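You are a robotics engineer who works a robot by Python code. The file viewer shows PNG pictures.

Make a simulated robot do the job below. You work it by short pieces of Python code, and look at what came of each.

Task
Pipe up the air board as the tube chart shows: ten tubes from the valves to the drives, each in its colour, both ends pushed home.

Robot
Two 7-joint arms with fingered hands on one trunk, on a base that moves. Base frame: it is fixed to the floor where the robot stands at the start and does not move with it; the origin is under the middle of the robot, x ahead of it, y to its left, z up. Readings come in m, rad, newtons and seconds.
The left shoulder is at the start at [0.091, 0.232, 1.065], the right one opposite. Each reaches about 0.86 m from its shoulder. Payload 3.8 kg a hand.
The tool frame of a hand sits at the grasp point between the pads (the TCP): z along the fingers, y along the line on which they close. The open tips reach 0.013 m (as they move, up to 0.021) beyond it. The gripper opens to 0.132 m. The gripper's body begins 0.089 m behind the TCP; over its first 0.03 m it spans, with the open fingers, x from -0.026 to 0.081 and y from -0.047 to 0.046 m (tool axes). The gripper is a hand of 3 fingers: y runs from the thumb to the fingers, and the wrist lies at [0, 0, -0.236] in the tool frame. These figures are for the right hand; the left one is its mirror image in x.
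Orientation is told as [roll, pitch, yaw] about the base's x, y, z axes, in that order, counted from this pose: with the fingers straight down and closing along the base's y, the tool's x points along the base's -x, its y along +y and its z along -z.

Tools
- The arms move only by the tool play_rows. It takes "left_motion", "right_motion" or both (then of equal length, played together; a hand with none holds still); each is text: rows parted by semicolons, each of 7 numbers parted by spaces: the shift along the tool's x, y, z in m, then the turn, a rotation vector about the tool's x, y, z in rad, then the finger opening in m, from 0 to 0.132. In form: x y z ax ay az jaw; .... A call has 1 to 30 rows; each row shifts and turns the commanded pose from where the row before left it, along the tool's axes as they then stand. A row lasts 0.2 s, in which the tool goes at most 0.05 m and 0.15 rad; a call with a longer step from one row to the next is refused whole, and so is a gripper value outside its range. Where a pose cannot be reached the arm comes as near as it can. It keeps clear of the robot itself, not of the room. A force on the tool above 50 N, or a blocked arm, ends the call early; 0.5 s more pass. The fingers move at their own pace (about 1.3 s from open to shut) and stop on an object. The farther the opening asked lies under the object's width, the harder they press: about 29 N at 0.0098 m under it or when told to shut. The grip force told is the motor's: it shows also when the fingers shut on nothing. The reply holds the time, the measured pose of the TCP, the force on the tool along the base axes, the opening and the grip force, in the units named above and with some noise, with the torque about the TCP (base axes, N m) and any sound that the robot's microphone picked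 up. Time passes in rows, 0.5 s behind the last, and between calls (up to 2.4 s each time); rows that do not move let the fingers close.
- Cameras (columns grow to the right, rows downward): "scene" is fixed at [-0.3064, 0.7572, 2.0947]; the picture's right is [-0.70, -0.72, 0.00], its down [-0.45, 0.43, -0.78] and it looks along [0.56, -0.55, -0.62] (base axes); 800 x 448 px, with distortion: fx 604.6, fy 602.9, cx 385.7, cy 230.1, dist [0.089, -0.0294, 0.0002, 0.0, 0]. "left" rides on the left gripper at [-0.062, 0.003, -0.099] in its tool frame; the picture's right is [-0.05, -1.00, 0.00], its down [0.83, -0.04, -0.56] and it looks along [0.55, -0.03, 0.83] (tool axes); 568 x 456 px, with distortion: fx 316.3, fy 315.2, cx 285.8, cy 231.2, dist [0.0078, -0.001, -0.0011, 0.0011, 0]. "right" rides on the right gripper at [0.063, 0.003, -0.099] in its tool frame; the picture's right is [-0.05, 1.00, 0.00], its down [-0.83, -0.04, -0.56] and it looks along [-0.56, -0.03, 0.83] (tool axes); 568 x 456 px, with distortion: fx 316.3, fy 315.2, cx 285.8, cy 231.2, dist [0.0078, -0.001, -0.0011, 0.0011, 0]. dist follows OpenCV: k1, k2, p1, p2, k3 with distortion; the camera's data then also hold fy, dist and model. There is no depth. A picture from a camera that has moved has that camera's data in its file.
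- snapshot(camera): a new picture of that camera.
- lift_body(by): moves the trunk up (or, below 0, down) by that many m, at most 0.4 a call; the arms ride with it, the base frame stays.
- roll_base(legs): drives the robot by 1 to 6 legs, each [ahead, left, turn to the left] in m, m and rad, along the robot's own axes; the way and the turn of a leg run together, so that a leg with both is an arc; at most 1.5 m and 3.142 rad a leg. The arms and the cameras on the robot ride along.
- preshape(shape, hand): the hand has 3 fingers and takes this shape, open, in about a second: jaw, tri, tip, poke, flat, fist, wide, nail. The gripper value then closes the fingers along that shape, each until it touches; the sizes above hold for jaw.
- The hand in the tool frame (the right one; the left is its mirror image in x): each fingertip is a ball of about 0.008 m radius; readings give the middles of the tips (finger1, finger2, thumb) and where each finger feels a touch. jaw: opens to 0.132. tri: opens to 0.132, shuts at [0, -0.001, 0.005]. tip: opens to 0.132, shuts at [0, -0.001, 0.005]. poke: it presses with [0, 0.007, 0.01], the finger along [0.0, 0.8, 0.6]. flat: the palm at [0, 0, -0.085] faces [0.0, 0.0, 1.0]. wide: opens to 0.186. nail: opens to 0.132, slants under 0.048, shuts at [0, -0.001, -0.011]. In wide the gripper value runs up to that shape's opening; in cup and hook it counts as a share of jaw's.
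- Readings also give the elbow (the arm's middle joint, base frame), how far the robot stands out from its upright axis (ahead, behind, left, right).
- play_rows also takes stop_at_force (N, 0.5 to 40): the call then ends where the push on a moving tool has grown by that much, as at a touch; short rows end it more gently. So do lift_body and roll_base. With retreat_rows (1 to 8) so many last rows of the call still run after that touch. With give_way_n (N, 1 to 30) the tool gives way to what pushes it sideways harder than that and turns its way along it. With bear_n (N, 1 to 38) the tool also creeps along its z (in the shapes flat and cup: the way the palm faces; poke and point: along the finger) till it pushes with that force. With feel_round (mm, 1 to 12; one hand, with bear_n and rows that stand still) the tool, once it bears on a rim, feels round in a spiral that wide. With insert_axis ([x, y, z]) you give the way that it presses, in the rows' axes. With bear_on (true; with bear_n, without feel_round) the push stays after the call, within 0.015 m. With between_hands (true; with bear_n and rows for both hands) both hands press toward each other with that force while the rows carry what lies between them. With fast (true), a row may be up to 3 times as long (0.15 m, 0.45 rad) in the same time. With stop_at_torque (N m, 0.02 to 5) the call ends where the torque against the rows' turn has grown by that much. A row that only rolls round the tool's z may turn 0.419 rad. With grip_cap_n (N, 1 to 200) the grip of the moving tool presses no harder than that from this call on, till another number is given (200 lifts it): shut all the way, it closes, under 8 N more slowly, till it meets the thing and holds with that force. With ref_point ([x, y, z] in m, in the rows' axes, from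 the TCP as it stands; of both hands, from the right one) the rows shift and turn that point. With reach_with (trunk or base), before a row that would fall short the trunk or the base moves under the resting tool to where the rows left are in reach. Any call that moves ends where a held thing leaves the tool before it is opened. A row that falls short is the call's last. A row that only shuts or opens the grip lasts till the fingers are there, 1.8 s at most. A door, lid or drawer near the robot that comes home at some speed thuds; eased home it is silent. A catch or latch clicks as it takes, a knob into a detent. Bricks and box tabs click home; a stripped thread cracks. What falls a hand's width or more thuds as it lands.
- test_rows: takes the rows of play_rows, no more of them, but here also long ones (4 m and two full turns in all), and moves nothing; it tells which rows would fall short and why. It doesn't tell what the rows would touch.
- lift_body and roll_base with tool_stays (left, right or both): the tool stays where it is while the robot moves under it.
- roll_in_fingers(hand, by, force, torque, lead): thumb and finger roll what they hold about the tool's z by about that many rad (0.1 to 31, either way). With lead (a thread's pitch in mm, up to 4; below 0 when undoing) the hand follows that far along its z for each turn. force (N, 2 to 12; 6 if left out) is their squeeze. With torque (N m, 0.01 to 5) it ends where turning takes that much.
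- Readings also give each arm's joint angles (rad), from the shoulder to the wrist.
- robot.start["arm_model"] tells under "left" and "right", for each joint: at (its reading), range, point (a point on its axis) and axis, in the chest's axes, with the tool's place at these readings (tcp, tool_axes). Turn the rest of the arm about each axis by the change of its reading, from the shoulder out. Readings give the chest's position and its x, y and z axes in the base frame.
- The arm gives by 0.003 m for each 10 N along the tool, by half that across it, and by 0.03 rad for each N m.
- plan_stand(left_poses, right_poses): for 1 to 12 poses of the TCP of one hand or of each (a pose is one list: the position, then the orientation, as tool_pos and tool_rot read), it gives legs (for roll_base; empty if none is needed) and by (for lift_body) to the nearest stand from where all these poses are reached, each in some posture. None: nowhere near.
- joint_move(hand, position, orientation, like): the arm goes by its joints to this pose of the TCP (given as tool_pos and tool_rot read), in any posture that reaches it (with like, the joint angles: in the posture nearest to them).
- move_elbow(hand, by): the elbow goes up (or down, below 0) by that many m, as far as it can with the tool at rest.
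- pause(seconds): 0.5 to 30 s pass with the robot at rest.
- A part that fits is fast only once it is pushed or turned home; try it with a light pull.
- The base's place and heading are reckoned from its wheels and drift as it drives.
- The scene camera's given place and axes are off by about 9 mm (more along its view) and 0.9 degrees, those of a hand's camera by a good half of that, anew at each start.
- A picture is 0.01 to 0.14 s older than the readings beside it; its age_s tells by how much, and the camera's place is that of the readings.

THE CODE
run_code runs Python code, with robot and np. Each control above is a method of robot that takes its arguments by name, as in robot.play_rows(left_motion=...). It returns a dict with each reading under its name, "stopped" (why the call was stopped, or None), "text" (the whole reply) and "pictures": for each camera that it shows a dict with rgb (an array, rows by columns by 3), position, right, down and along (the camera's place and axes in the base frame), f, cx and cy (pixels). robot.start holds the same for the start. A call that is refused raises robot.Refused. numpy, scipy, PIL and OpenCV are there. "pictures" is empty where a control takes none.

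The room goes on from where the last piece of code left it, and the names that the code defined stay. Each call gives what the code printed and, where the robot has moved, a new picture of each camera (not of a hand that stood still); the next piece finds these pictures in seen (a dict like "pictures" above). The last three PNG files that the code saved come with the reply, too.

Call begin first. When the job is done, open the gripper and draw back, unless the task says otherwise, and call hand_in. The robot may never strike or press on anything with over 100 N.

Request:
begin()

```text
The code runs in /workdir/runs/start0.
t: 0.0
left_tool_pos: [0.436, 0.0591, 1.1406]
left_tool_rot: [0.0, 0.0, 0.001]
left_wrist_force: [0.8, 0.0, -0.9]
left_ft_torque: [-0.01, 0.02, 0.01]
left_grip_width: 0.1319
left_grasp_force: 0.1
left_shape: jaw
left_fingertips: [[-0.0129, 0.0747, 0.006], [0.0121, 0.074, 0.0054], [0.0002, -0.075, 0.0043]]
left_joint angles: [2.553, 0.887, -1.133, 1.491, -1.031, 2.011, -0.215]
left_elbow: [0.353, 0.3105, 1.2368]
right_tool_pos: [0.3867, -0.3294, 1.1223]
right_tool_rot: [0.0, 0.001, -0.002]
right_wrist_force: [0.3, 0.5, 0.3]
right_ft_torque: [0.03, -0.01, -0.02]
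right_grip_width: 0.1318
right_grasp_force: 0.0
right_shape: jaw
right_fingertips: [[0.0117, 0.0741, 0.0051], [-0.0117, 0.0734, 0.0052], [0.0006, -0.075, 0.0042]]
right_joint angles: [0.122, 2.211, 1.026, 1.669, 2.253, -1.97, -0.855]
right_elbow: [0.1692, -0.4849, 1.2269]
trunk travel left (down, up): [-0.35, 0.132]
robot x, y, heading: [0.001, -0.0023, 0.004]
stands out: [0.523, 0.28, 0.381, 0.562]
chest position: [0.0463, 0.0003, 1.049]
chest axes: [[0.874, 0.0, -0.4859], [0.0, 1.0, 0.0], [0.4859, 0.0, 0.874]]
at 0 s; pictures: scene, right, left
```

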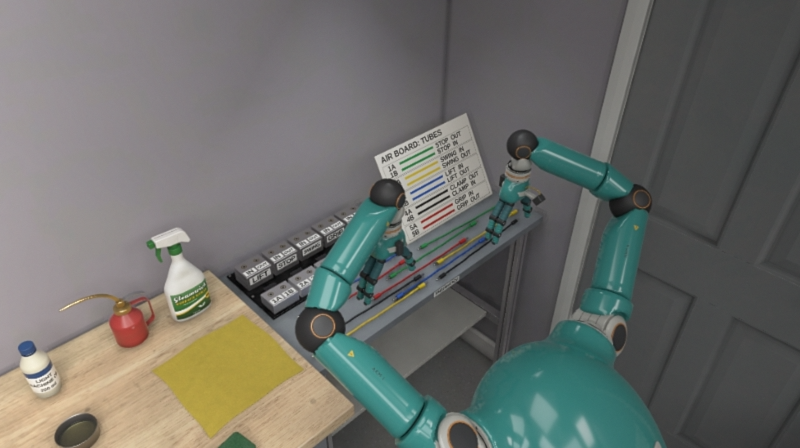

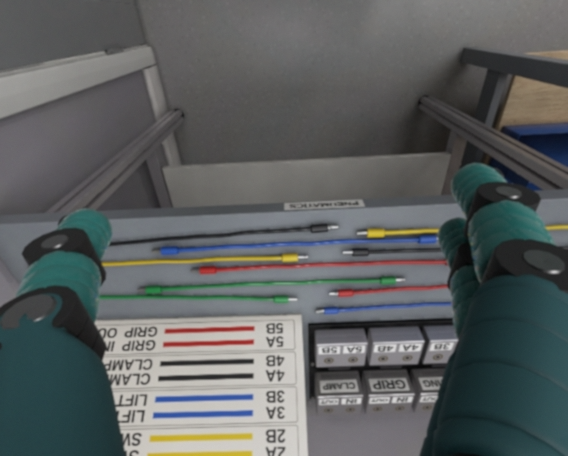

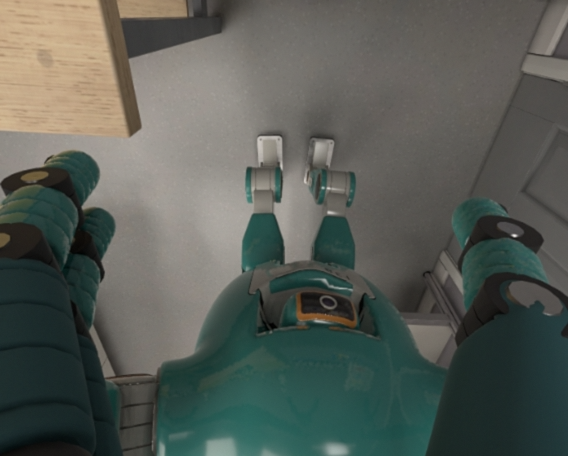

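```python
from PIL import Image
import cv2, os
print(os.getcwd())
print(robot.start.keys())
for k,v in robot.start.items():
    if k not in('pictures','text'): print(k,v)
P=robot.start['pictures']
for c in P:
    print(c,{k:v for k,v in P[c].items() if k!='rgb'})
def save(img,name,box=None,s=1,rot=False):
    im=Image.fromarray(np.asarray(img).astype(np.uint8))
    if box: im=im.crop(box)
    if s!=1: im=im.resize((int(im.width*s),int(im.height*s)),Image.BICUBIC)
    if rot: im=im.rotate(180)
    im.save(name)
save(P['scene']['rgb'],'a.png',(200,90,560,370),4)
save(P['right']['rgb'],'b.png',(0,180,568,456),2.5,True)
```

```text
/workdir/runs/start0
dict_keys(['stopped', 'text', 't', 'left_tool_pos', 'left_tool_rot', 'left_wrist_force', 'left_ft_torque', 'left_grip_width', 'left_grasp_force', 'left_shape', 'left_fingertips', 'left_joint angles', 'left_elbow', 'right_tool_pos', 'right_tool_rot', 'right_wrist_force', 'right_ft_torque', 'right_grip_width', 'right_grasp_force', 'right_shape', 'right_fingertips', 'right_joint angles', 'right_elbow', 'trunk travel left (down, up)', 'robot x, y, heading', 'stands out', 'chest position', 'chest axes', 'pictures', 'arm_model'])
stopped None
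t 0.0
left_tool_pos [0.436, 0.0591, 1.1406]
left_tool_rot [0.0, 0.0, 0.001]
left_wrist_force [0.8, 0.0, -0.9]
left_ft_torque [-0.01, 0.02, 0.01]
left_grip_width 0.1319
left_grasp_force 0.1
left_shape jaw
left_fingertips [[-0.0129, 0.0747, 0.006], [0.0121, 0.074, 0.0054], [0.0002, -0.075, 0.0043]]
left_joint angles [2.553, 0.887, -1.133, 1.491, -1.031, 2.011, -0.215]
left_elbow [0.353, 0.3105, 1.2368]
right_tool_pos [0.3867, -0.3294, 1.1223]
right_tool_rot [0.0, 0.001, -0.002]
right_wrist_force [0.3, 0.5, 0.3]
right_ft_torque [0.03, -0.01, -0.02]
right_grip_width 0.1318
right_grasp_force 0.0
right_shape jaw
right_fingertips [[0.0117, 0.0741, 0.0051], [-0.0117, 0.0734, 0.0052], [0.0006, -0.075, 0.0042]]
right_joint angles [0.122, 2.211, 1.026, 1.669, 2.253, -1.97, -0.855]
right_elbow [0.1692, -0.4849, 1.2269]
trunk travel left (down, up) [-0.35, 0.132]
robot x, y, heading [0.001, -0.0023, 0.004]
stands out [0.523, 0.28, 0.381, 0.562]
chest position [0.0463, 0.0003, 1.049]
chest axes [[0.874, 0.0, -0.4859], [0.0, 1.0, 0.0], [0.4859, 0.0, 0.874]]
arm_model {'left': {'at': [2.55307, 0.88715, -1.13185, 1.49103, -1.03201, 2.00992, -0.21468], 'range': [[-1.15192, 2.96706], [-0.40143, 2.56563], [-2.56563, 2.56563], [0.03491, 2.51327], [-2.86234, 2.86234], [-2.00713, 2.00713], [-3.00197, 3.00197]], 'point': [[0.02, 0.1739, 0.0], [0.0313, 0.2319, 0.0357], [0.076, 0.2633, 0.1155], [0.1781, 0.3095, 0.3136], [0.1883, 0.2371, 0.3814], [0.1806, 0.0581, 0.4756], [0.2073, 0.0581, 0.4275]], 'axis': [[0.0, -0.9553, -0.2955], [-0.8318, -0.164, 0.5303], [-0.4621, -0.3247, -0.8253], [0.8836, -0.2473, -0.3975], [0.038, 0.8841, -0.4657], [0.8539, 0.2133, 0.4746], [-0.4859, 0.0004, 0.874]], 'slides': [False, False, False, False, False, False, False], 'tcp': [0.2954, 0.0581, 0.269], 'tool_axes': [[-0.874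, -0.0004, -0.4859], [-0.0001, 1.0, -0.0005], [0.4859, -0.0004, -0.874]]}, 'right': {'at': [0.12235, 2.21081, 1.02538, 1.66784, 2.25235, -1.971, -0.85573], 'range': [[-1.15192, 2.96706], [-0.40143, 2.56563], [-2.56563, 2.56563], [0.03491, 2.51327], [-2.86234, 2.86234], [-2.00713, 2.00713], [-3.00197, 3.00197]], 'point': [[0.02, -0.1739, 0.0], [0.0225, -0.2429, 0.0001], [0.0186, -0.3205, 0.0577], [0.0217, -0.4861, 0.2138], [0.0616, -0.4508, 0.2981], [0.1462, -0.3288, 0.4356], [0.173, -0.3288, 0.3876]], 'axis': [[0.0, -0.9553, 0.2955], [-0.9925, -0.0361, -0.1165], [-0.0407, -0.8028, 0.5948], [-0.9082, 0.2779, 0.313], [0.4185, 0.6027, 0.6794], [0.5721, -0.756, 0.3183], [0.4866, 0.0004, -0.8736]], 'slides': [False, False, False, False, False, False, False], 'tcp': [0.2612, -0.3288, 0.2291], 'tool_axes': [[-0.8736, 0.0014, -0.4866], [0.0011, 1.0, 0.001], [0.4866, 0.0004, -0.8736]]}}
scene {'position': array([-0.3064,  0.7572,  2.0947]), 'right': array([-0.6975, -0.7166,  0.    ]), 'down': array([-0.4452,  0.4334, -0.7836]), 'along': array([ 0.5615, -0.5465, -0.6213]), 'f': 604.6, 'cx': 385.7, 'cy': 230.1, 'fy': 602.9, 'dist': array([ 0.089 , -0.0294,  0.0002,  0.    ,  0.    ]), 'model': 'radial', 'age_s': 0.067}
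right {'position': array([ 0.324 , -0.3252,  1.2221]), 'right': array([ 5.430e-02,  9.986e-01, -4.000e-04]), 'down': array([ 0.8307, -0.0449,  0.5549]), 'along': array([ 0.554 , -0.0304, -0.8319]), 'f': 316.3, 'cx': 285.8, 'cy': 231.2, 'fy': 315.2, 'dist': array([ 0.0078, -0.001 , -0.0011,  0.0011,  0.    ]), 'model': 'radial', 'age_s': 0.04}
left {'position': array([0.4989, 0.0605, 1.2404]), 'right': array([ 0.0535, -0.9985,  0.    ]), 'down': array([-0.831 , -0.0445,  0.5545]), 'along': array([-0.5536, -0.0296, -0.8322]), 'f': 316.3, 'cx': 285.8, 'cy': 231.2, 'fy': 315.2, 'dist': array([ 0.0078, -0.001 , -0.0011,  0.0011,  0.    ]), 'model': 'radial', 'age_s': 0.037}
at 0 s; pictures: a.png, b.png
```

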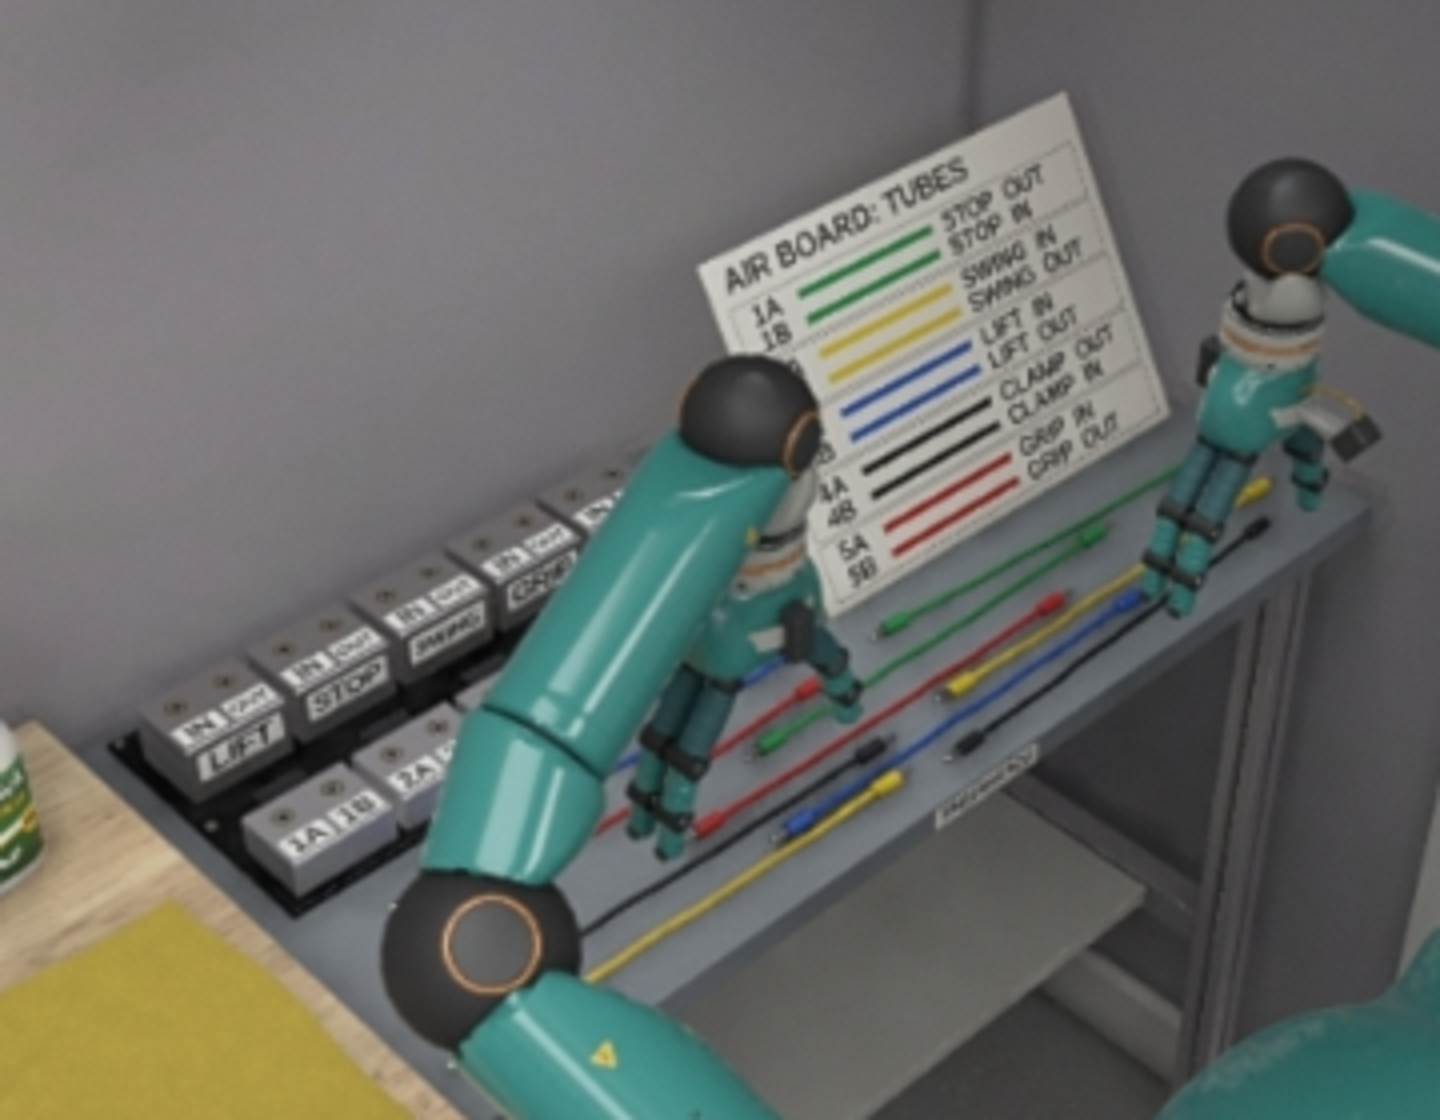

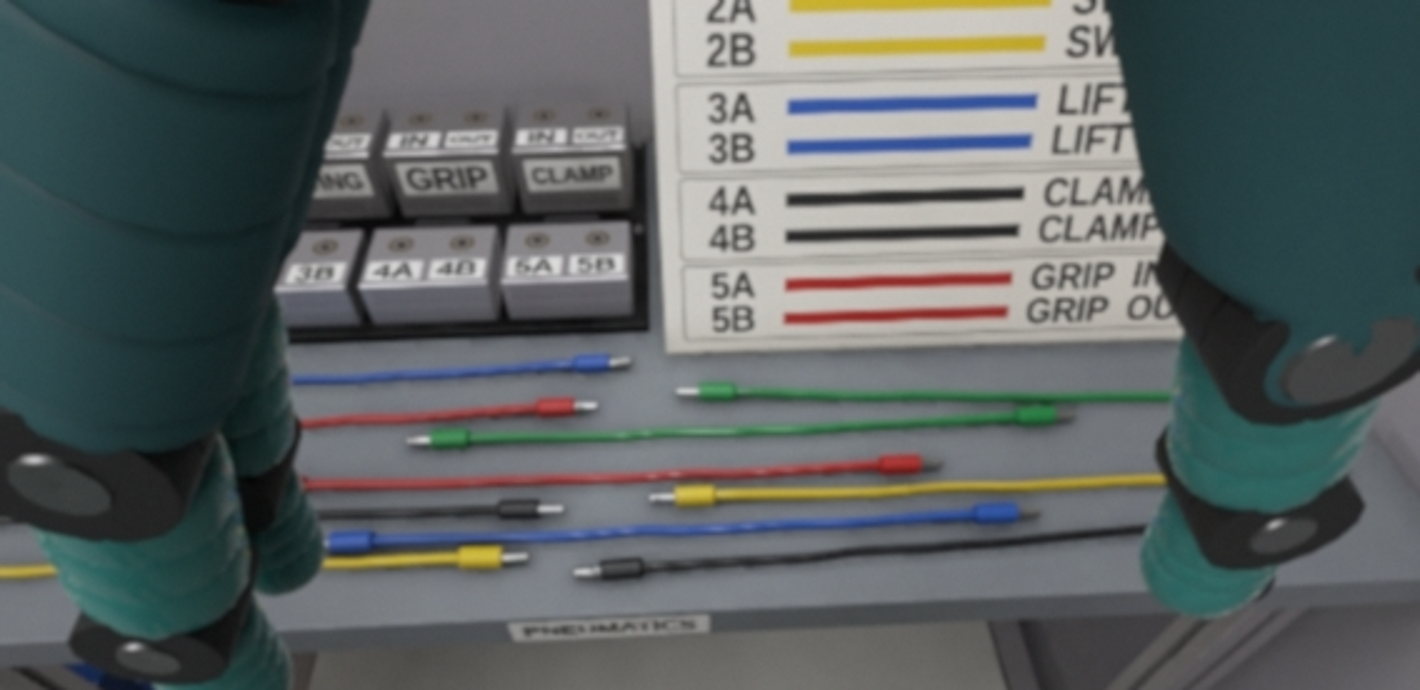

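```python
from scipy.spatial.transform import Rotation as Rot
np.set_printoptions(precision=4,suppress=True,linewidth=150)
R0=np.diag([-1.,1,-1])
def rpy2R(r): return Rot.from_euler('xyz',r).as_matrix()@R0
def R2rpy(R): return Rot.from_matrix(R@R0.T).as_euler('xyz')
def Kmat(c): return np.array([[c['f'],0,c['cx']],[0,c['fy'],c['cy']],[0,0,1.]])
def camR(c):
    M=np.array([c['right'],c['down'],c['along']],float)
    U,_,V=np.linalg.svd(M); return U@V
def ray(c,uv):
    p=cv2.undistortPoints(np.array([[uv]],float),Kmat(c),np.array(c['dist'],float))[0,0]
    d=camR(c).T@np.array([p[0],p[1],1.]); return np.array(c['position'],float),d/np.linalg.norm(d)
def onz(c,uv,z):
    o,d=ray(c,uv); return o+d*(z-o[2])/d[2]
def proj(c,X):
    X=np.atleast_2d(np.array(X,float)); Y=(X-c['position'])@camR(c).T
    p,_=cv2.projectPoints(Y,np.zeros(3),np.zeros(3),Kmat(c),np.array(c['dist'],float)); return p[:,0]
def tri(obs):
    A=np.zeros((3,3));b=np.zeros(3)
    rs=[ray(c,uv) for c,uv in obs]
    for o,d in rs:
        M=np.eye(3)-np.outer(d,d);A+=M;b+=M@o
    X=np.linalg.solve(A,b)
    return X,[float(np.linalg.norm(np.cross(X-o,d))) for o,d in rs]
S=P['scene'];Rr=P['right']
def sc(x,y): return (200+x/4,90+y/4)
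def rc(x,y): return (568-x/2.5-.5,456-y/2.5-.5)
for n,a,b in [('black L',(968,745),(621,569)),('yellow R',(887,783),(479,557)),('green L',(895,622),(717,391)),('green2 R',(1093,535),(1035,415)),('red R',(1050,603),(900,464)),('chartBL',(828,617),(668,352)),('GRIP IN',(573,494),(427,118))]:
    print(n,tri([(S,sc(*a)),(Rr,rc(*b))]))
for n,a,z in [('1A',(283,817),.83),('LIFT IN',(176,707),.85),('shelf corner',(1368,508),.8),('chartTL',(698,267),1.05),('chartTR',(1066,93),1.05)]:
    print(n,onz(S,sc(*a),z))
```

```text
black L (array([ 0.5428, -0.2942,  0.8666]), [0.01257151854747207, 0.01257151854747217])
yellow R (array([ 0.5545, -0.2192,  0.8684]), [0.01159683467689823, 0.01159683467689844])
green L (array([ 0.6636, -0.35  ,  0.8797]), [0.008778895210340755, 0.008778895210340807])
green2 R (array([ 0.5978, -0.5091,  0.9178]), [0.00919649164796545, 0.00919649164796564])
red R (array([ 0.5873, -0.4434,  0.8925]), [0.01083116989475826, 0.010831169894758089])
chartBL (array([ 0.7084, -0.3218,  0.8732]), [0.007612411515050954, 0.007612411515050772])
GRIP IN (array([ 0.8452, -0.1833,  0.972 ]), [0.010664249211184527, 0.01066424921118469])
1A [0.8543 0.1019 0.83  ]
LIFT IN [0.9914 0.0997 0.85  ]
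shelf corner [ 0.533  -0.8282  0.8   ]
chartTL [ 0.9417 -0.4063  1.05  ]
chartTR [ 0.926  -0.8548  1.05  ]
at 0 s; pictures: none, as the robot has not moved
```

```python
import time, pickle
st=dict(robot.start)
LOG=[]
def upd(r):
    for k,v in r.items():
        if k!='pictures': st[k]=v
    return r
def pose(h): return np.array(st[h+'_tool_pos'],float), rpy2R(st[h+'_tool_rot'])
def fmt(rows): return '; '.join(' '.join('%.5f'%x for x in r) for r in rows)
JAW={'left':0.132,'right':0.132}
def mkrows(p0,Ra,way,jaw,dp=0.04,da=0.12,n=None):
    rows=[];p=p0.copy();R=Ra.copy()
    for (p1,R1) in way:
        p1=np.array(p1,float)
        w=Rot.from_matrix(R.T@R1).as_rotvec()
        m=n or max(1,int(np.ceil(max(np.linalg.norm(p1-p)/dp,np.linalg.norm(w)/da))))
        d=(p1-p)/m; dR=Rot.from_rotvec(w/m).as_matrix()
        for i in range(m):
            rows.append(list(R.T@d)+list(w/m)+[jaw]); p=p+d; R=R@dR
    return rows
def brief(r,h):
    s='%s t=%.1f p=%s rpy=%s F=%s T=%s w=%.4f g=%.1f'%(h,r['t'],np.array(r[h+'_tool_pos']),np.array(r[h+'_tool_rot']),r[h+'_wrist_force'],r[h+'_ft_torque'],r[h+'_grip_width'],r[h+'_grasp_force'])
    if r['stopped']: s+=' STOP:'+str(r['stopped'])
    for k in r:
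        if 'sound' in k or 'heard' in k or 'touch' in k: s+=' %s=%s'%(k,r[k])
    print(s)
def play(h,rows,q=False,**kw):
    r=None
    for i in range(0,len(rows),30):
        r=upd(robot.play_rows(**{h+'_motion':fmt(rows[i:i+30])},**kw))
        JAW[h]=rows[i:i+30][-1][6]
        if r['stopped']: break
    if not q or r['stopped']: brief(r,h)
    return r
def go(h,p=None,R=None,jaw=None,dp=0.04,da=0.12,way=None,q=False,**kw):
    p0,Ra=pose(h)
    if way is None: way=[(p0 if p is None else p, Ra if R is None else R)]
    return play(h,mkrows(p0,Ra,way,JAW[h] if jaw is None else jaw,dp,da),q=q,**kw)
def snap(cam):
    r=robot.snapshot(camera=cam); upd(r); return r['pictures'][cam]
r=go('left',[0.33,0.27,1.17])
print(r['text'])
r=go('right',[0.56,-0.15,1.13],rpy2R([0,0,0]))
print(r['text']); print(r.keys())
V1=snap('right')
save(V1['rgb'],'a.png',None,2,True)
```

```text
left t=1.7 p=[0.3447 0.2374 1.1629] rpy=[0.    0.    0.001] F=[-0.8, 0.1, -0.1] T=[0.02, 0.0, 0.02] w=0.1319 g=0.0
t: 1.7
left_tool_pos: [0.3447, 0.2374, 1.1629]
left_tool_rot: [0.0, 0.0, 0.001]
left_wrist_force: [-0.8, 0.1, -0.1]
left_ft_torque: [0.02, 0.0, 0.02]
left_grip_width: 0.1319
left_grasp_force: 0.0
left_shape: jaw
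left_fingertips: [[-0.0129, 0.0747, 0.006], [0.0121, 0.074, 0.0054], [0.0002, -0.075, 0.0043]]
left_joint angles: [2.95, 1.496, -1.539, 1.861, -0.754, 2.016, -0.431]
left_elbow: [0.2181, 0.4675, 1.2517]
left hand out of reach, approached as far as the arm can: row 6 (row 6: joint 1, 6 at its end (1 is at the shoulder); short by 0.036 m and 0.0 rad)
right_tool_pos: [0.387, -0.3298, 1.1223]
right_tool_rot: [0.002, 0.001, -0.002]
right_wrist_force: [-0.1, 0.2, 0.9]
right_ft_torque: [-0.01, -0.03, -0.01]
right_grip_width: 0.1318
right_grasp_force: 0.0
right_shape: jaw
right_fingertips: [[0.0117, 0.0741, 0.0051], [-0.0117, 0.0734, 0.0052], [0.0006, -0.075, 0.0042]]
right_joint angles: [0.124, 2.211, 1.026, 1.667, 2.253, -1.972, -0.855]
right_elbow: [0.1706, -0.4854, 1.225]
left joints allow a turn about the tool's z of: [2.443, -3.316]
trunk travel left (down, up): [-0.35, 0.132]
robot x, y, heading: [0.0011, -0.0024, 0.004]
stands out: [0.438, 0.28, 0.532, 0.563]
chest position: [0.0468, -0.0007, 1.0494]
chest axes: [[0.8735, 0.0001, -0.4868], [0.0, 1.0, 0.0002], [0.4868, -0.0002, 0.8735]]
right t=3.3 p=[ 0.4789 -0.234   1.128 ] rpy=[ 0.     0.001 -0.004] F=[0.4, 0.0, 0.2] T=[0.0, 0.01, -0.01] w=0.1318 g=0.0
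t: 3.3
left_tool_pos: [0.3446, 0.2376, 1.1629]
left_tool_rot: [0.0, 0.0, 0.001]
left_wrist_force: [-0.4, -0.2, -0.2]
left_ft_torque: [0.0, -0.03, -0.01]
left_grip_width: 0.1319
left_grasp_force: 0.0
left_shape: jaw
left_fingertips: [[-0.0129, 0.0747, 0.006], [0.0121, 0.074, 0.0054], [0.0002, -0.075, 0.0043]]
left_joint angles: [2.946, 1.496, -1.539, 1.862, -0.756, 2.014, -0.433]
left_elbow: [0.2181, 0.4675, 1.2517]
right_tool_pos: [0.4789, -0.234, 1.128]
right_tool_rot: [0.0, 0.001, -0.004]
right_wrist_force: [0.4, 0.0, 0.2]
right_ft_torque: [0.0, 0.01, -0.01]
right_grip_width: 0.1318
right_grasp_force: 0.0
right_shape: jaw
right_fingertips: [[0.0117, 0.0741, 0.0051], [-0.0117, 0.0734, 0.0052], [0.0006, -0.075, 0.0042]]
right_joint angles: [-0.485, 2.559, 1.656, 1.312, 2.066, -2.009, -0.777]
right_elbow: [0.2766, -0.405, 1.2293]
right hand out of reach, approached as far as the arm can: row 4 (row 4: joint 2, 6 at its end (1 is at the shoulder); short by 0.01 m and 0.0 rad)
right joints allow a turn about the tool's z of: [3.84, -2.094]
trunk travel left (down, up): [-0.35, 0.132]
robot x, y, heading: [0.001, -0.0023, 0.004]
stands out: [0.53, 0.28, 0.532, 0.472]
chest position: [0.0458, 0.0004, 1.0492]
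chest axes: [[0.8743, 0.0, -0.4853], [0.0001, 1.0, 0.0001], [0.4853, -0.0001, 0.8743]]
dict_keys(['stopped', 'text', 't', 'left_tool_pos', 'left_tool_rot', 'left_wrist_force', 'left_ft_torque', 'left_grip_width', 'left_grasp_force', 'left_shape', 'left_fingertips', 'left_joint angles', 'left_elbow', 'right_tool_pos', 'right_tool_rot', 'right_wrist_force', 'right_ft_torque', 'right_grip_width', 'right_grasp_force', 'right_shape', 'right_fingertips', 'right_joint angles', 'right_elbow', 'right hand out of reach, approached as far as the arm can', "right joints allow a turn about the tool's z of", 'trunk travel left (down, up)', 'robot x, y, heading', 'stands out', 'chest position', 'chest axes', 'pictures'])
at 3 s; pictures: scene, right, left, a.png
```

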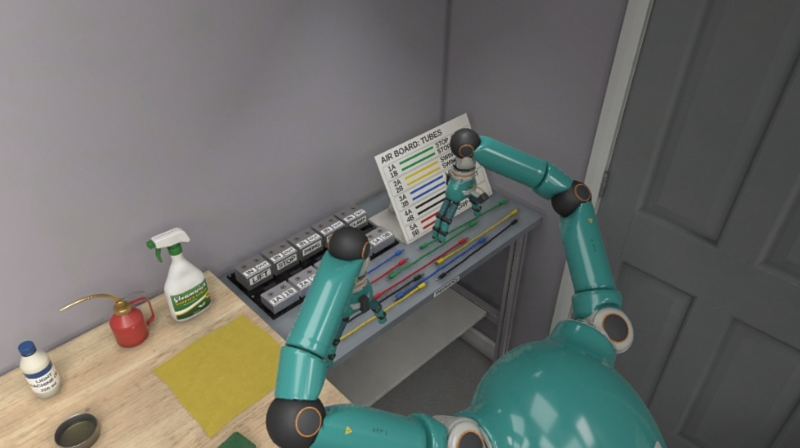

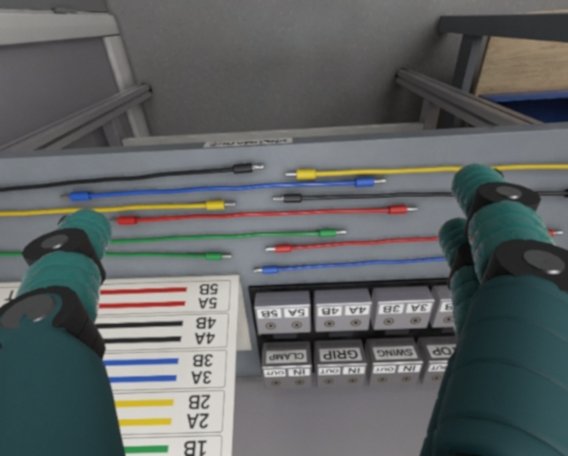

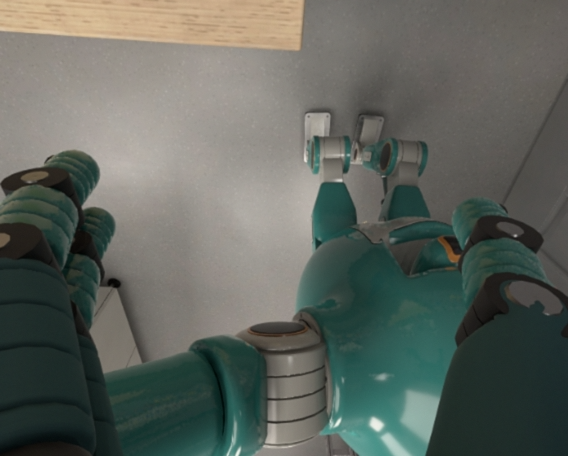

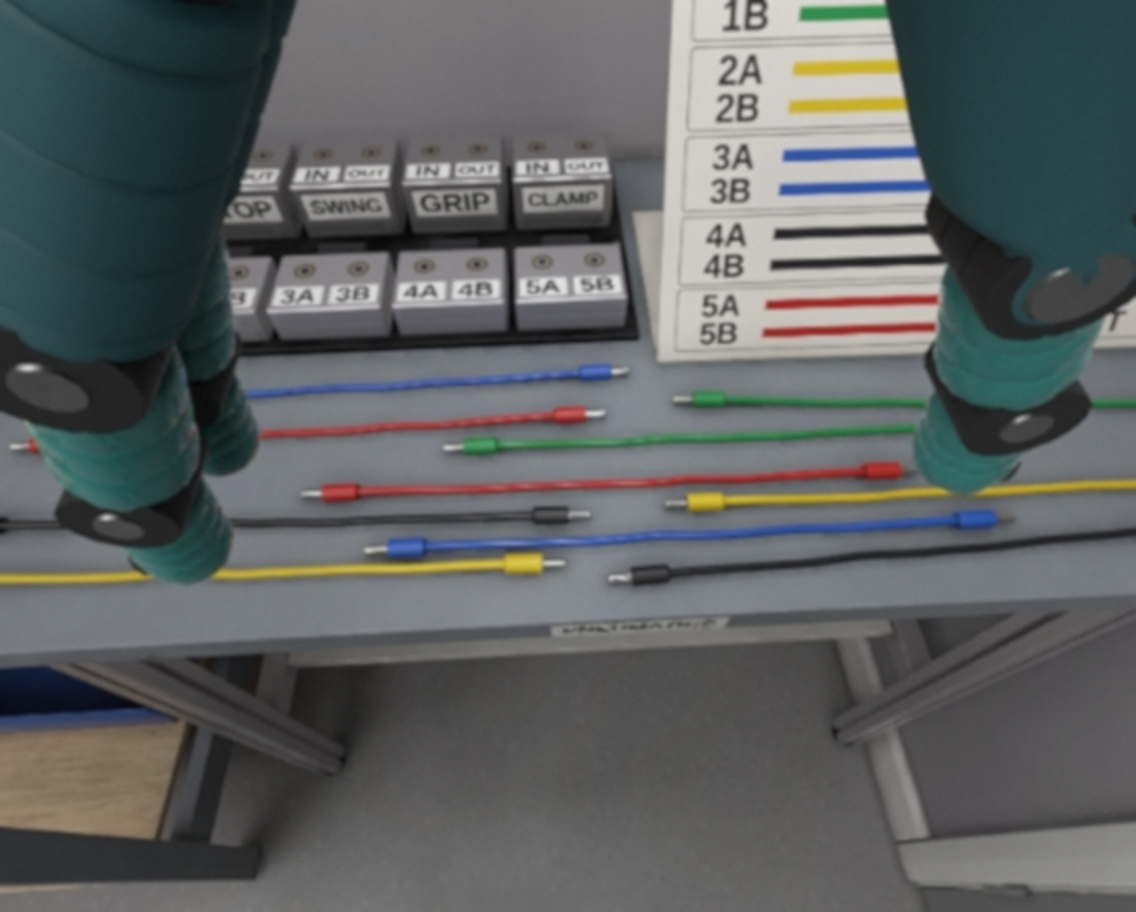

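```python
V0=Rr
def r2(x,y): return (567.5-(x+.5)/2+0,455.5-(y+.5)/2+0)
def rc(x,y): return (567.5-(x+.5)/2.5,455.5-(y+.5)/2.5)
for n,a,b in [('black L',(651,574),(621,569)),('yellow R',(523,563),(479,557)),('green L',(708,399),(717,391)),('red R',(881,471),(900,464)),('chartBL',(659,360),(668,352)),('GRIP IN',(430,151),(427,118)),('CLAMP OUT',(583,146),(599,114)),('5A',(542,262),(537,239)),('5B',(594,260),(597,238)),('4A',(424,266),(401,244)),('blueR',(595,372),(592,363))]:
    print(n,tri([(V1,r2(*a)),(V0,rc(*b))]))
AM=robot.start['arm_model']
def fk(h,q,chest=None):
    m=AM[h]; R=np.eye(3); t=np.zeros(3); pts=[];axs=[]
    for i in range(7):
        a=np.array(m['axis'][i]);a/=np.linalg.norm(a);p=np.array(m['point'][i])
        pts.append(R@p+t); axs.append(R@a)
        Ri=Rot.from_rotvec(a*(q[i]-m['at'][i])).as_matrix()
        t=t+R@(p-Ri@p); R=R@Ri
    pos=R@np.array(m['tcp'])+t; Rt=R@np.array(m['tool_axes']).T
    cp,cR=chest or (np.array(st['chest position']),np.array(st['chest axes']).T)
    return cp+cR@pos, cR@Rt, np.array(pts)@cR.T+cp, np.array(axs)@cR.T
for h in('left','right'):
    p,R,pts,_=fk(h,st[h+'_joint angles']); print(p,st[h+'_tool_pos'],R2rpy(R)); print(pts)
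```

```text
black L (array([ 0.5654, -0.293 ,  0.8555]), [0.0006761165879143845, 0.0006761165879142104])
yellow R (array([ 0.5773, -0.2138,  0.8558]), [0.00038625019905589697, 0.0003862501990558579])
green L (array([ 0.703 , -0.3548,  0.8532]), [0.0003171084523368752, 0.0003171084523369022])
red R (array([ 0.6323, -0.4615,  0.8555]), [0.00018091473935145648, 0.00018091473935150912])
chartBL (array([ 0.746 , -0.3241,  0.8503]), [0.0006785736616525391, 0.0006785736616525056])
GRIP IN (array([ 0.9897, -0.1368,  0.8867]), [0.0012979472275566205, 0.0012979472275566097])
CLAMP OUT (array([ 0.961 , -0.2785,  0.9025]), [0.000377973356500569, 0.00037797335650088104])
5A (array([ 0.8243, -0.2359,  0.8868]), [4.202493150294236e-05, 4.2024931503023746e-05])
5B (array([ 0.8245, -0.2778,  0.8864]), [0.00038586294823319026, 0.000385862948232891])
4A (array([ 0.8284, -0.1405,  0.8834]), [0.00018343218961594128, 0.00018343218961602574])
blueR (array([ 0.7345, -0.2725,  0.8528]), [0.00036490573713299695, 0.00036490573713287997])
[0.3445 0.2382 1.1631] [0.3446, 0.2376, 1.1629] [-0.0009 -0.0001  0.    ]
[[0.0633 0.1743 1.0395]
 [0.0855 0.2314 1.0714]
 [0.1205 0.3071 1.1203]
 [0.2172 0.4654 1.2522]
 [0.2679 0.4043 1.3126]
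 [0.3445 0.2384 1.3995]
 [0.3445 0.2383 1.3445]]
[ 0.4775 -0.233   1.1271] [0.4789, -0.234, 1.128] [ 0.0002 -0.0011 -0.0028]
[[ 0.0633 -0.1735  1.0395]
 [ 0.056  -0.2418  1.046 ]
 [ 0.117  -0.2971  1.0968]
 [ 0.2737 -0.402   1.2242]
 [ 0.3486 -0.3632  1.2774]
 [ 0.4773 -0.2329  1.3635]
 [ 0.4774 -0.2329  1.3085]]
at 3 s; pictures: none, as the robot has not moved
```

```python
L0=P['left'];L1=seen['left']
print('bench corner',tri([(L0,(131,136)),(L1,(301,50))]),tri([(L0,(141,127)),(L1,(302,48))]))
for uv in [(0,157),(250,141),(560,124)]: print('shelf edge',onz(V1,uv,0.85))
for uv in [(250,377),(400,385)]: print('shelf back',onz(V1,uv,0.85))
for uv in [(210,270),(365,408),(0,375)]: print('bench',onz(S,uv,0.9))
for uv in [(542,217),(226,277)]: print('shelf',onz(S,uv,0.85))
for sh in ['tri','tip','nail']:
    r=upd(robot.preshape(shape=sh,hand='right')); print(sh,r['right_fingertips'],r['right_grip_width'])
    for j in [0.04,0.02,0.011]:
        r=play('right',[[0,0,0,0,0,0,j]],q=True); print(j,r['right_fingertips'],r['right_grip_width'])
    globals()['im_'+sh]=snap('right')['rgb']
save(np.hstack([im_tri,im_tip,im_nail]),'a.png')
```

```text
bench corner (array([0.3845, 0.2237, 0.8946]), [0.00037827883388559557, 0.00037827883388556136]) (array([0.3857, 0.2221, 0.8676]), [0.0016036956757738505, 0.001603695675773789])
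shelf edge [ 0.5377 -0.5904  0.85  ]
shelf edge [ 0.5341 -0.2799  0.85  ]
shelf edge [0.5351 0.0816 0.85  ]
shelf back [ 1.0279 -0.3385  0.85  ]
shelf back [ 1.0743 -0.0241  0.85  ]
bench [0.9961 0.2042 0.9   ]
bench [0.3323 0.2021 0.9   ]
bench [1.0149 0.7522 0.9   ]
shelf [ 0.5006 -0.767   0.85  ]
shelf [0.99   0.1639 0.85  ]
tri [[0.0117, 0.0741, 0.0051], [-0.0117, 0.0734, 0.0052], [0.0006, -0.075, 0.0042]] 0.1318
0.04 [[0.0128, 0.0241, 0.0052], [-0.0125, 0.0238, 0.0055], [-0.0001, -0.0269, 0.0037]] 0.0373
0.02 [[0.0116, 0.0169, 0.0043], [-0.0119, 0.0173, 0.004], [0.0005, -0.0177, 0.0031]] 0.0211
0.011 [[0.013, 0.0128, 0.0053], [-0.0123, 0.0127, 0.0044], [0.0003, -0.0136, 0.0031]] 0.0099
tip [[0.0127, 0.0721, 0.0058], [-0.0123, 0.0719, 0.0062], [0.0001, -0.0745, 0.0053]] 0.1314
0.04 [[0.0118, 0.027, 0.005], [-0.0123, 0.0271, 0.0048], [0.0005, -0.0289, 0.0051]] 0.0385
0.02 [[0.0123, 0.0176, 0.0051], [-0.012, 0.018, 0.0048], [-0.0002, -0.0174, 0.003]] 0.0204
0.011 [[0.0123, 0.0125, 0.0048], [-0.0126, 0.0123, 0.0054], [-0.0001, -0.0133, 0.0045]] 0.0096
nail [[0.0118, 0.0722, 0.0052], [-0.0119, 0.0722, 0.0062], [0.0004, -0.0733, 0.0048]] 0.1312
0.04 [[0.0122, 0.0266, -0.0115], [-0.0119, 0.0273, -0.0109], [-0.0004, -0.0289, -0.0121]] 0.0399
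0.02 [[0.0123, 0.0179, -0.0106], [-0.0118, 0.0181, -0.011], [0.0001, -0.019, -0.0123]] 0.0207
0.011 [[0.0126, 0.0117, -0.0109], [-0.012, 0.0117, -0.0111], [0.0003, -0.014, -0.012]] 0.0102
at 21 s; pictures: scene, right, a.png
```

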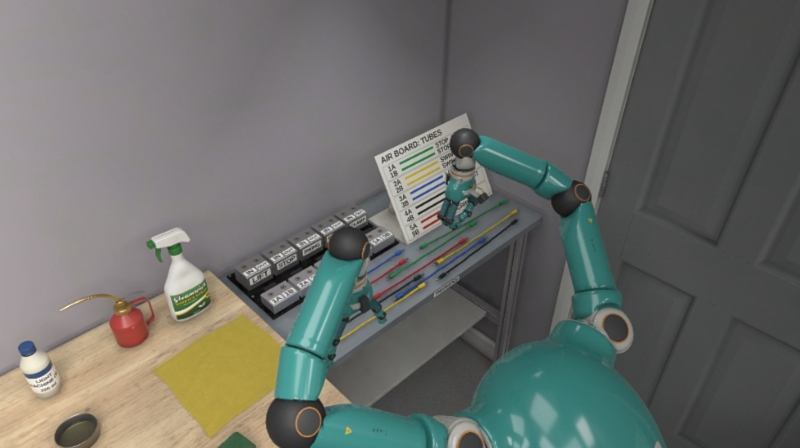

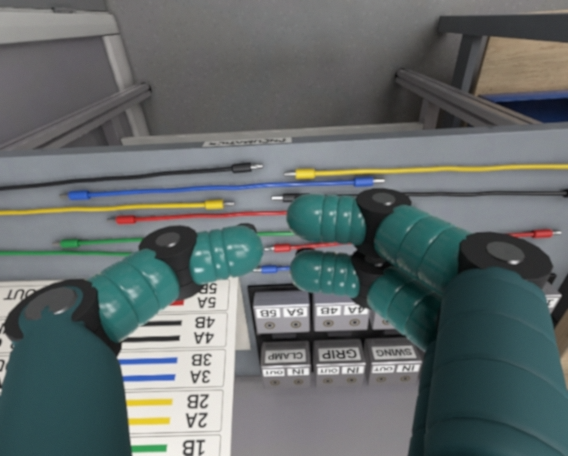

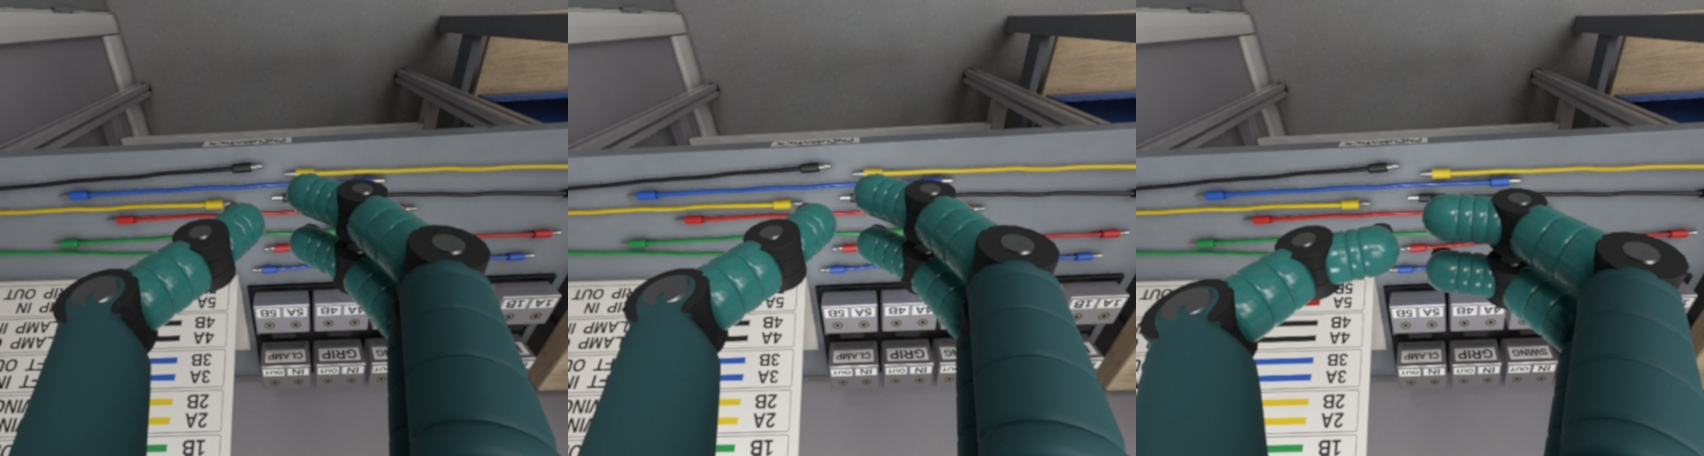

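```python
r=upd(robot.preshape(shape='jaw',hand='right'))
JAW['right']=0.132
r=go('right',[0.56,-0.24,0.97],rpy2R([0,0,0]))
V2=snap('right')
r=go('right',[0.60,-0.27,0.92],rpy2R([0,0,0]))
V3=snap('right')
print(r['right_joint angles'])
save(V2['rgb'],'a.png',None,2,True)
save(V3['rgb'],'b.png',None,2,True)
```

```text
right t=23.4 p=[ 0.5317 -0.2365  1.0218] rpy=[ 0.004 -0.003 -0.004] F=[0.7, 0.4, 0.5] T=[-0.04, 0.0, 0.0] w=0.1309 g=0.0
right t=24.3 p=[ 0.5422 -0.244   1.0054] rpy=[ 0.006 -0.013  0.001] F=[0.4, -0.8, 0.2] T=[0.01, -0.01, -0.01] w=0.1309 g=0.0
[-0.672, 2.559, 1.51, 1.351, 1.984, -1.702, -0.887]
at 24 s; pictures: scene, right, a.png, b.png
```

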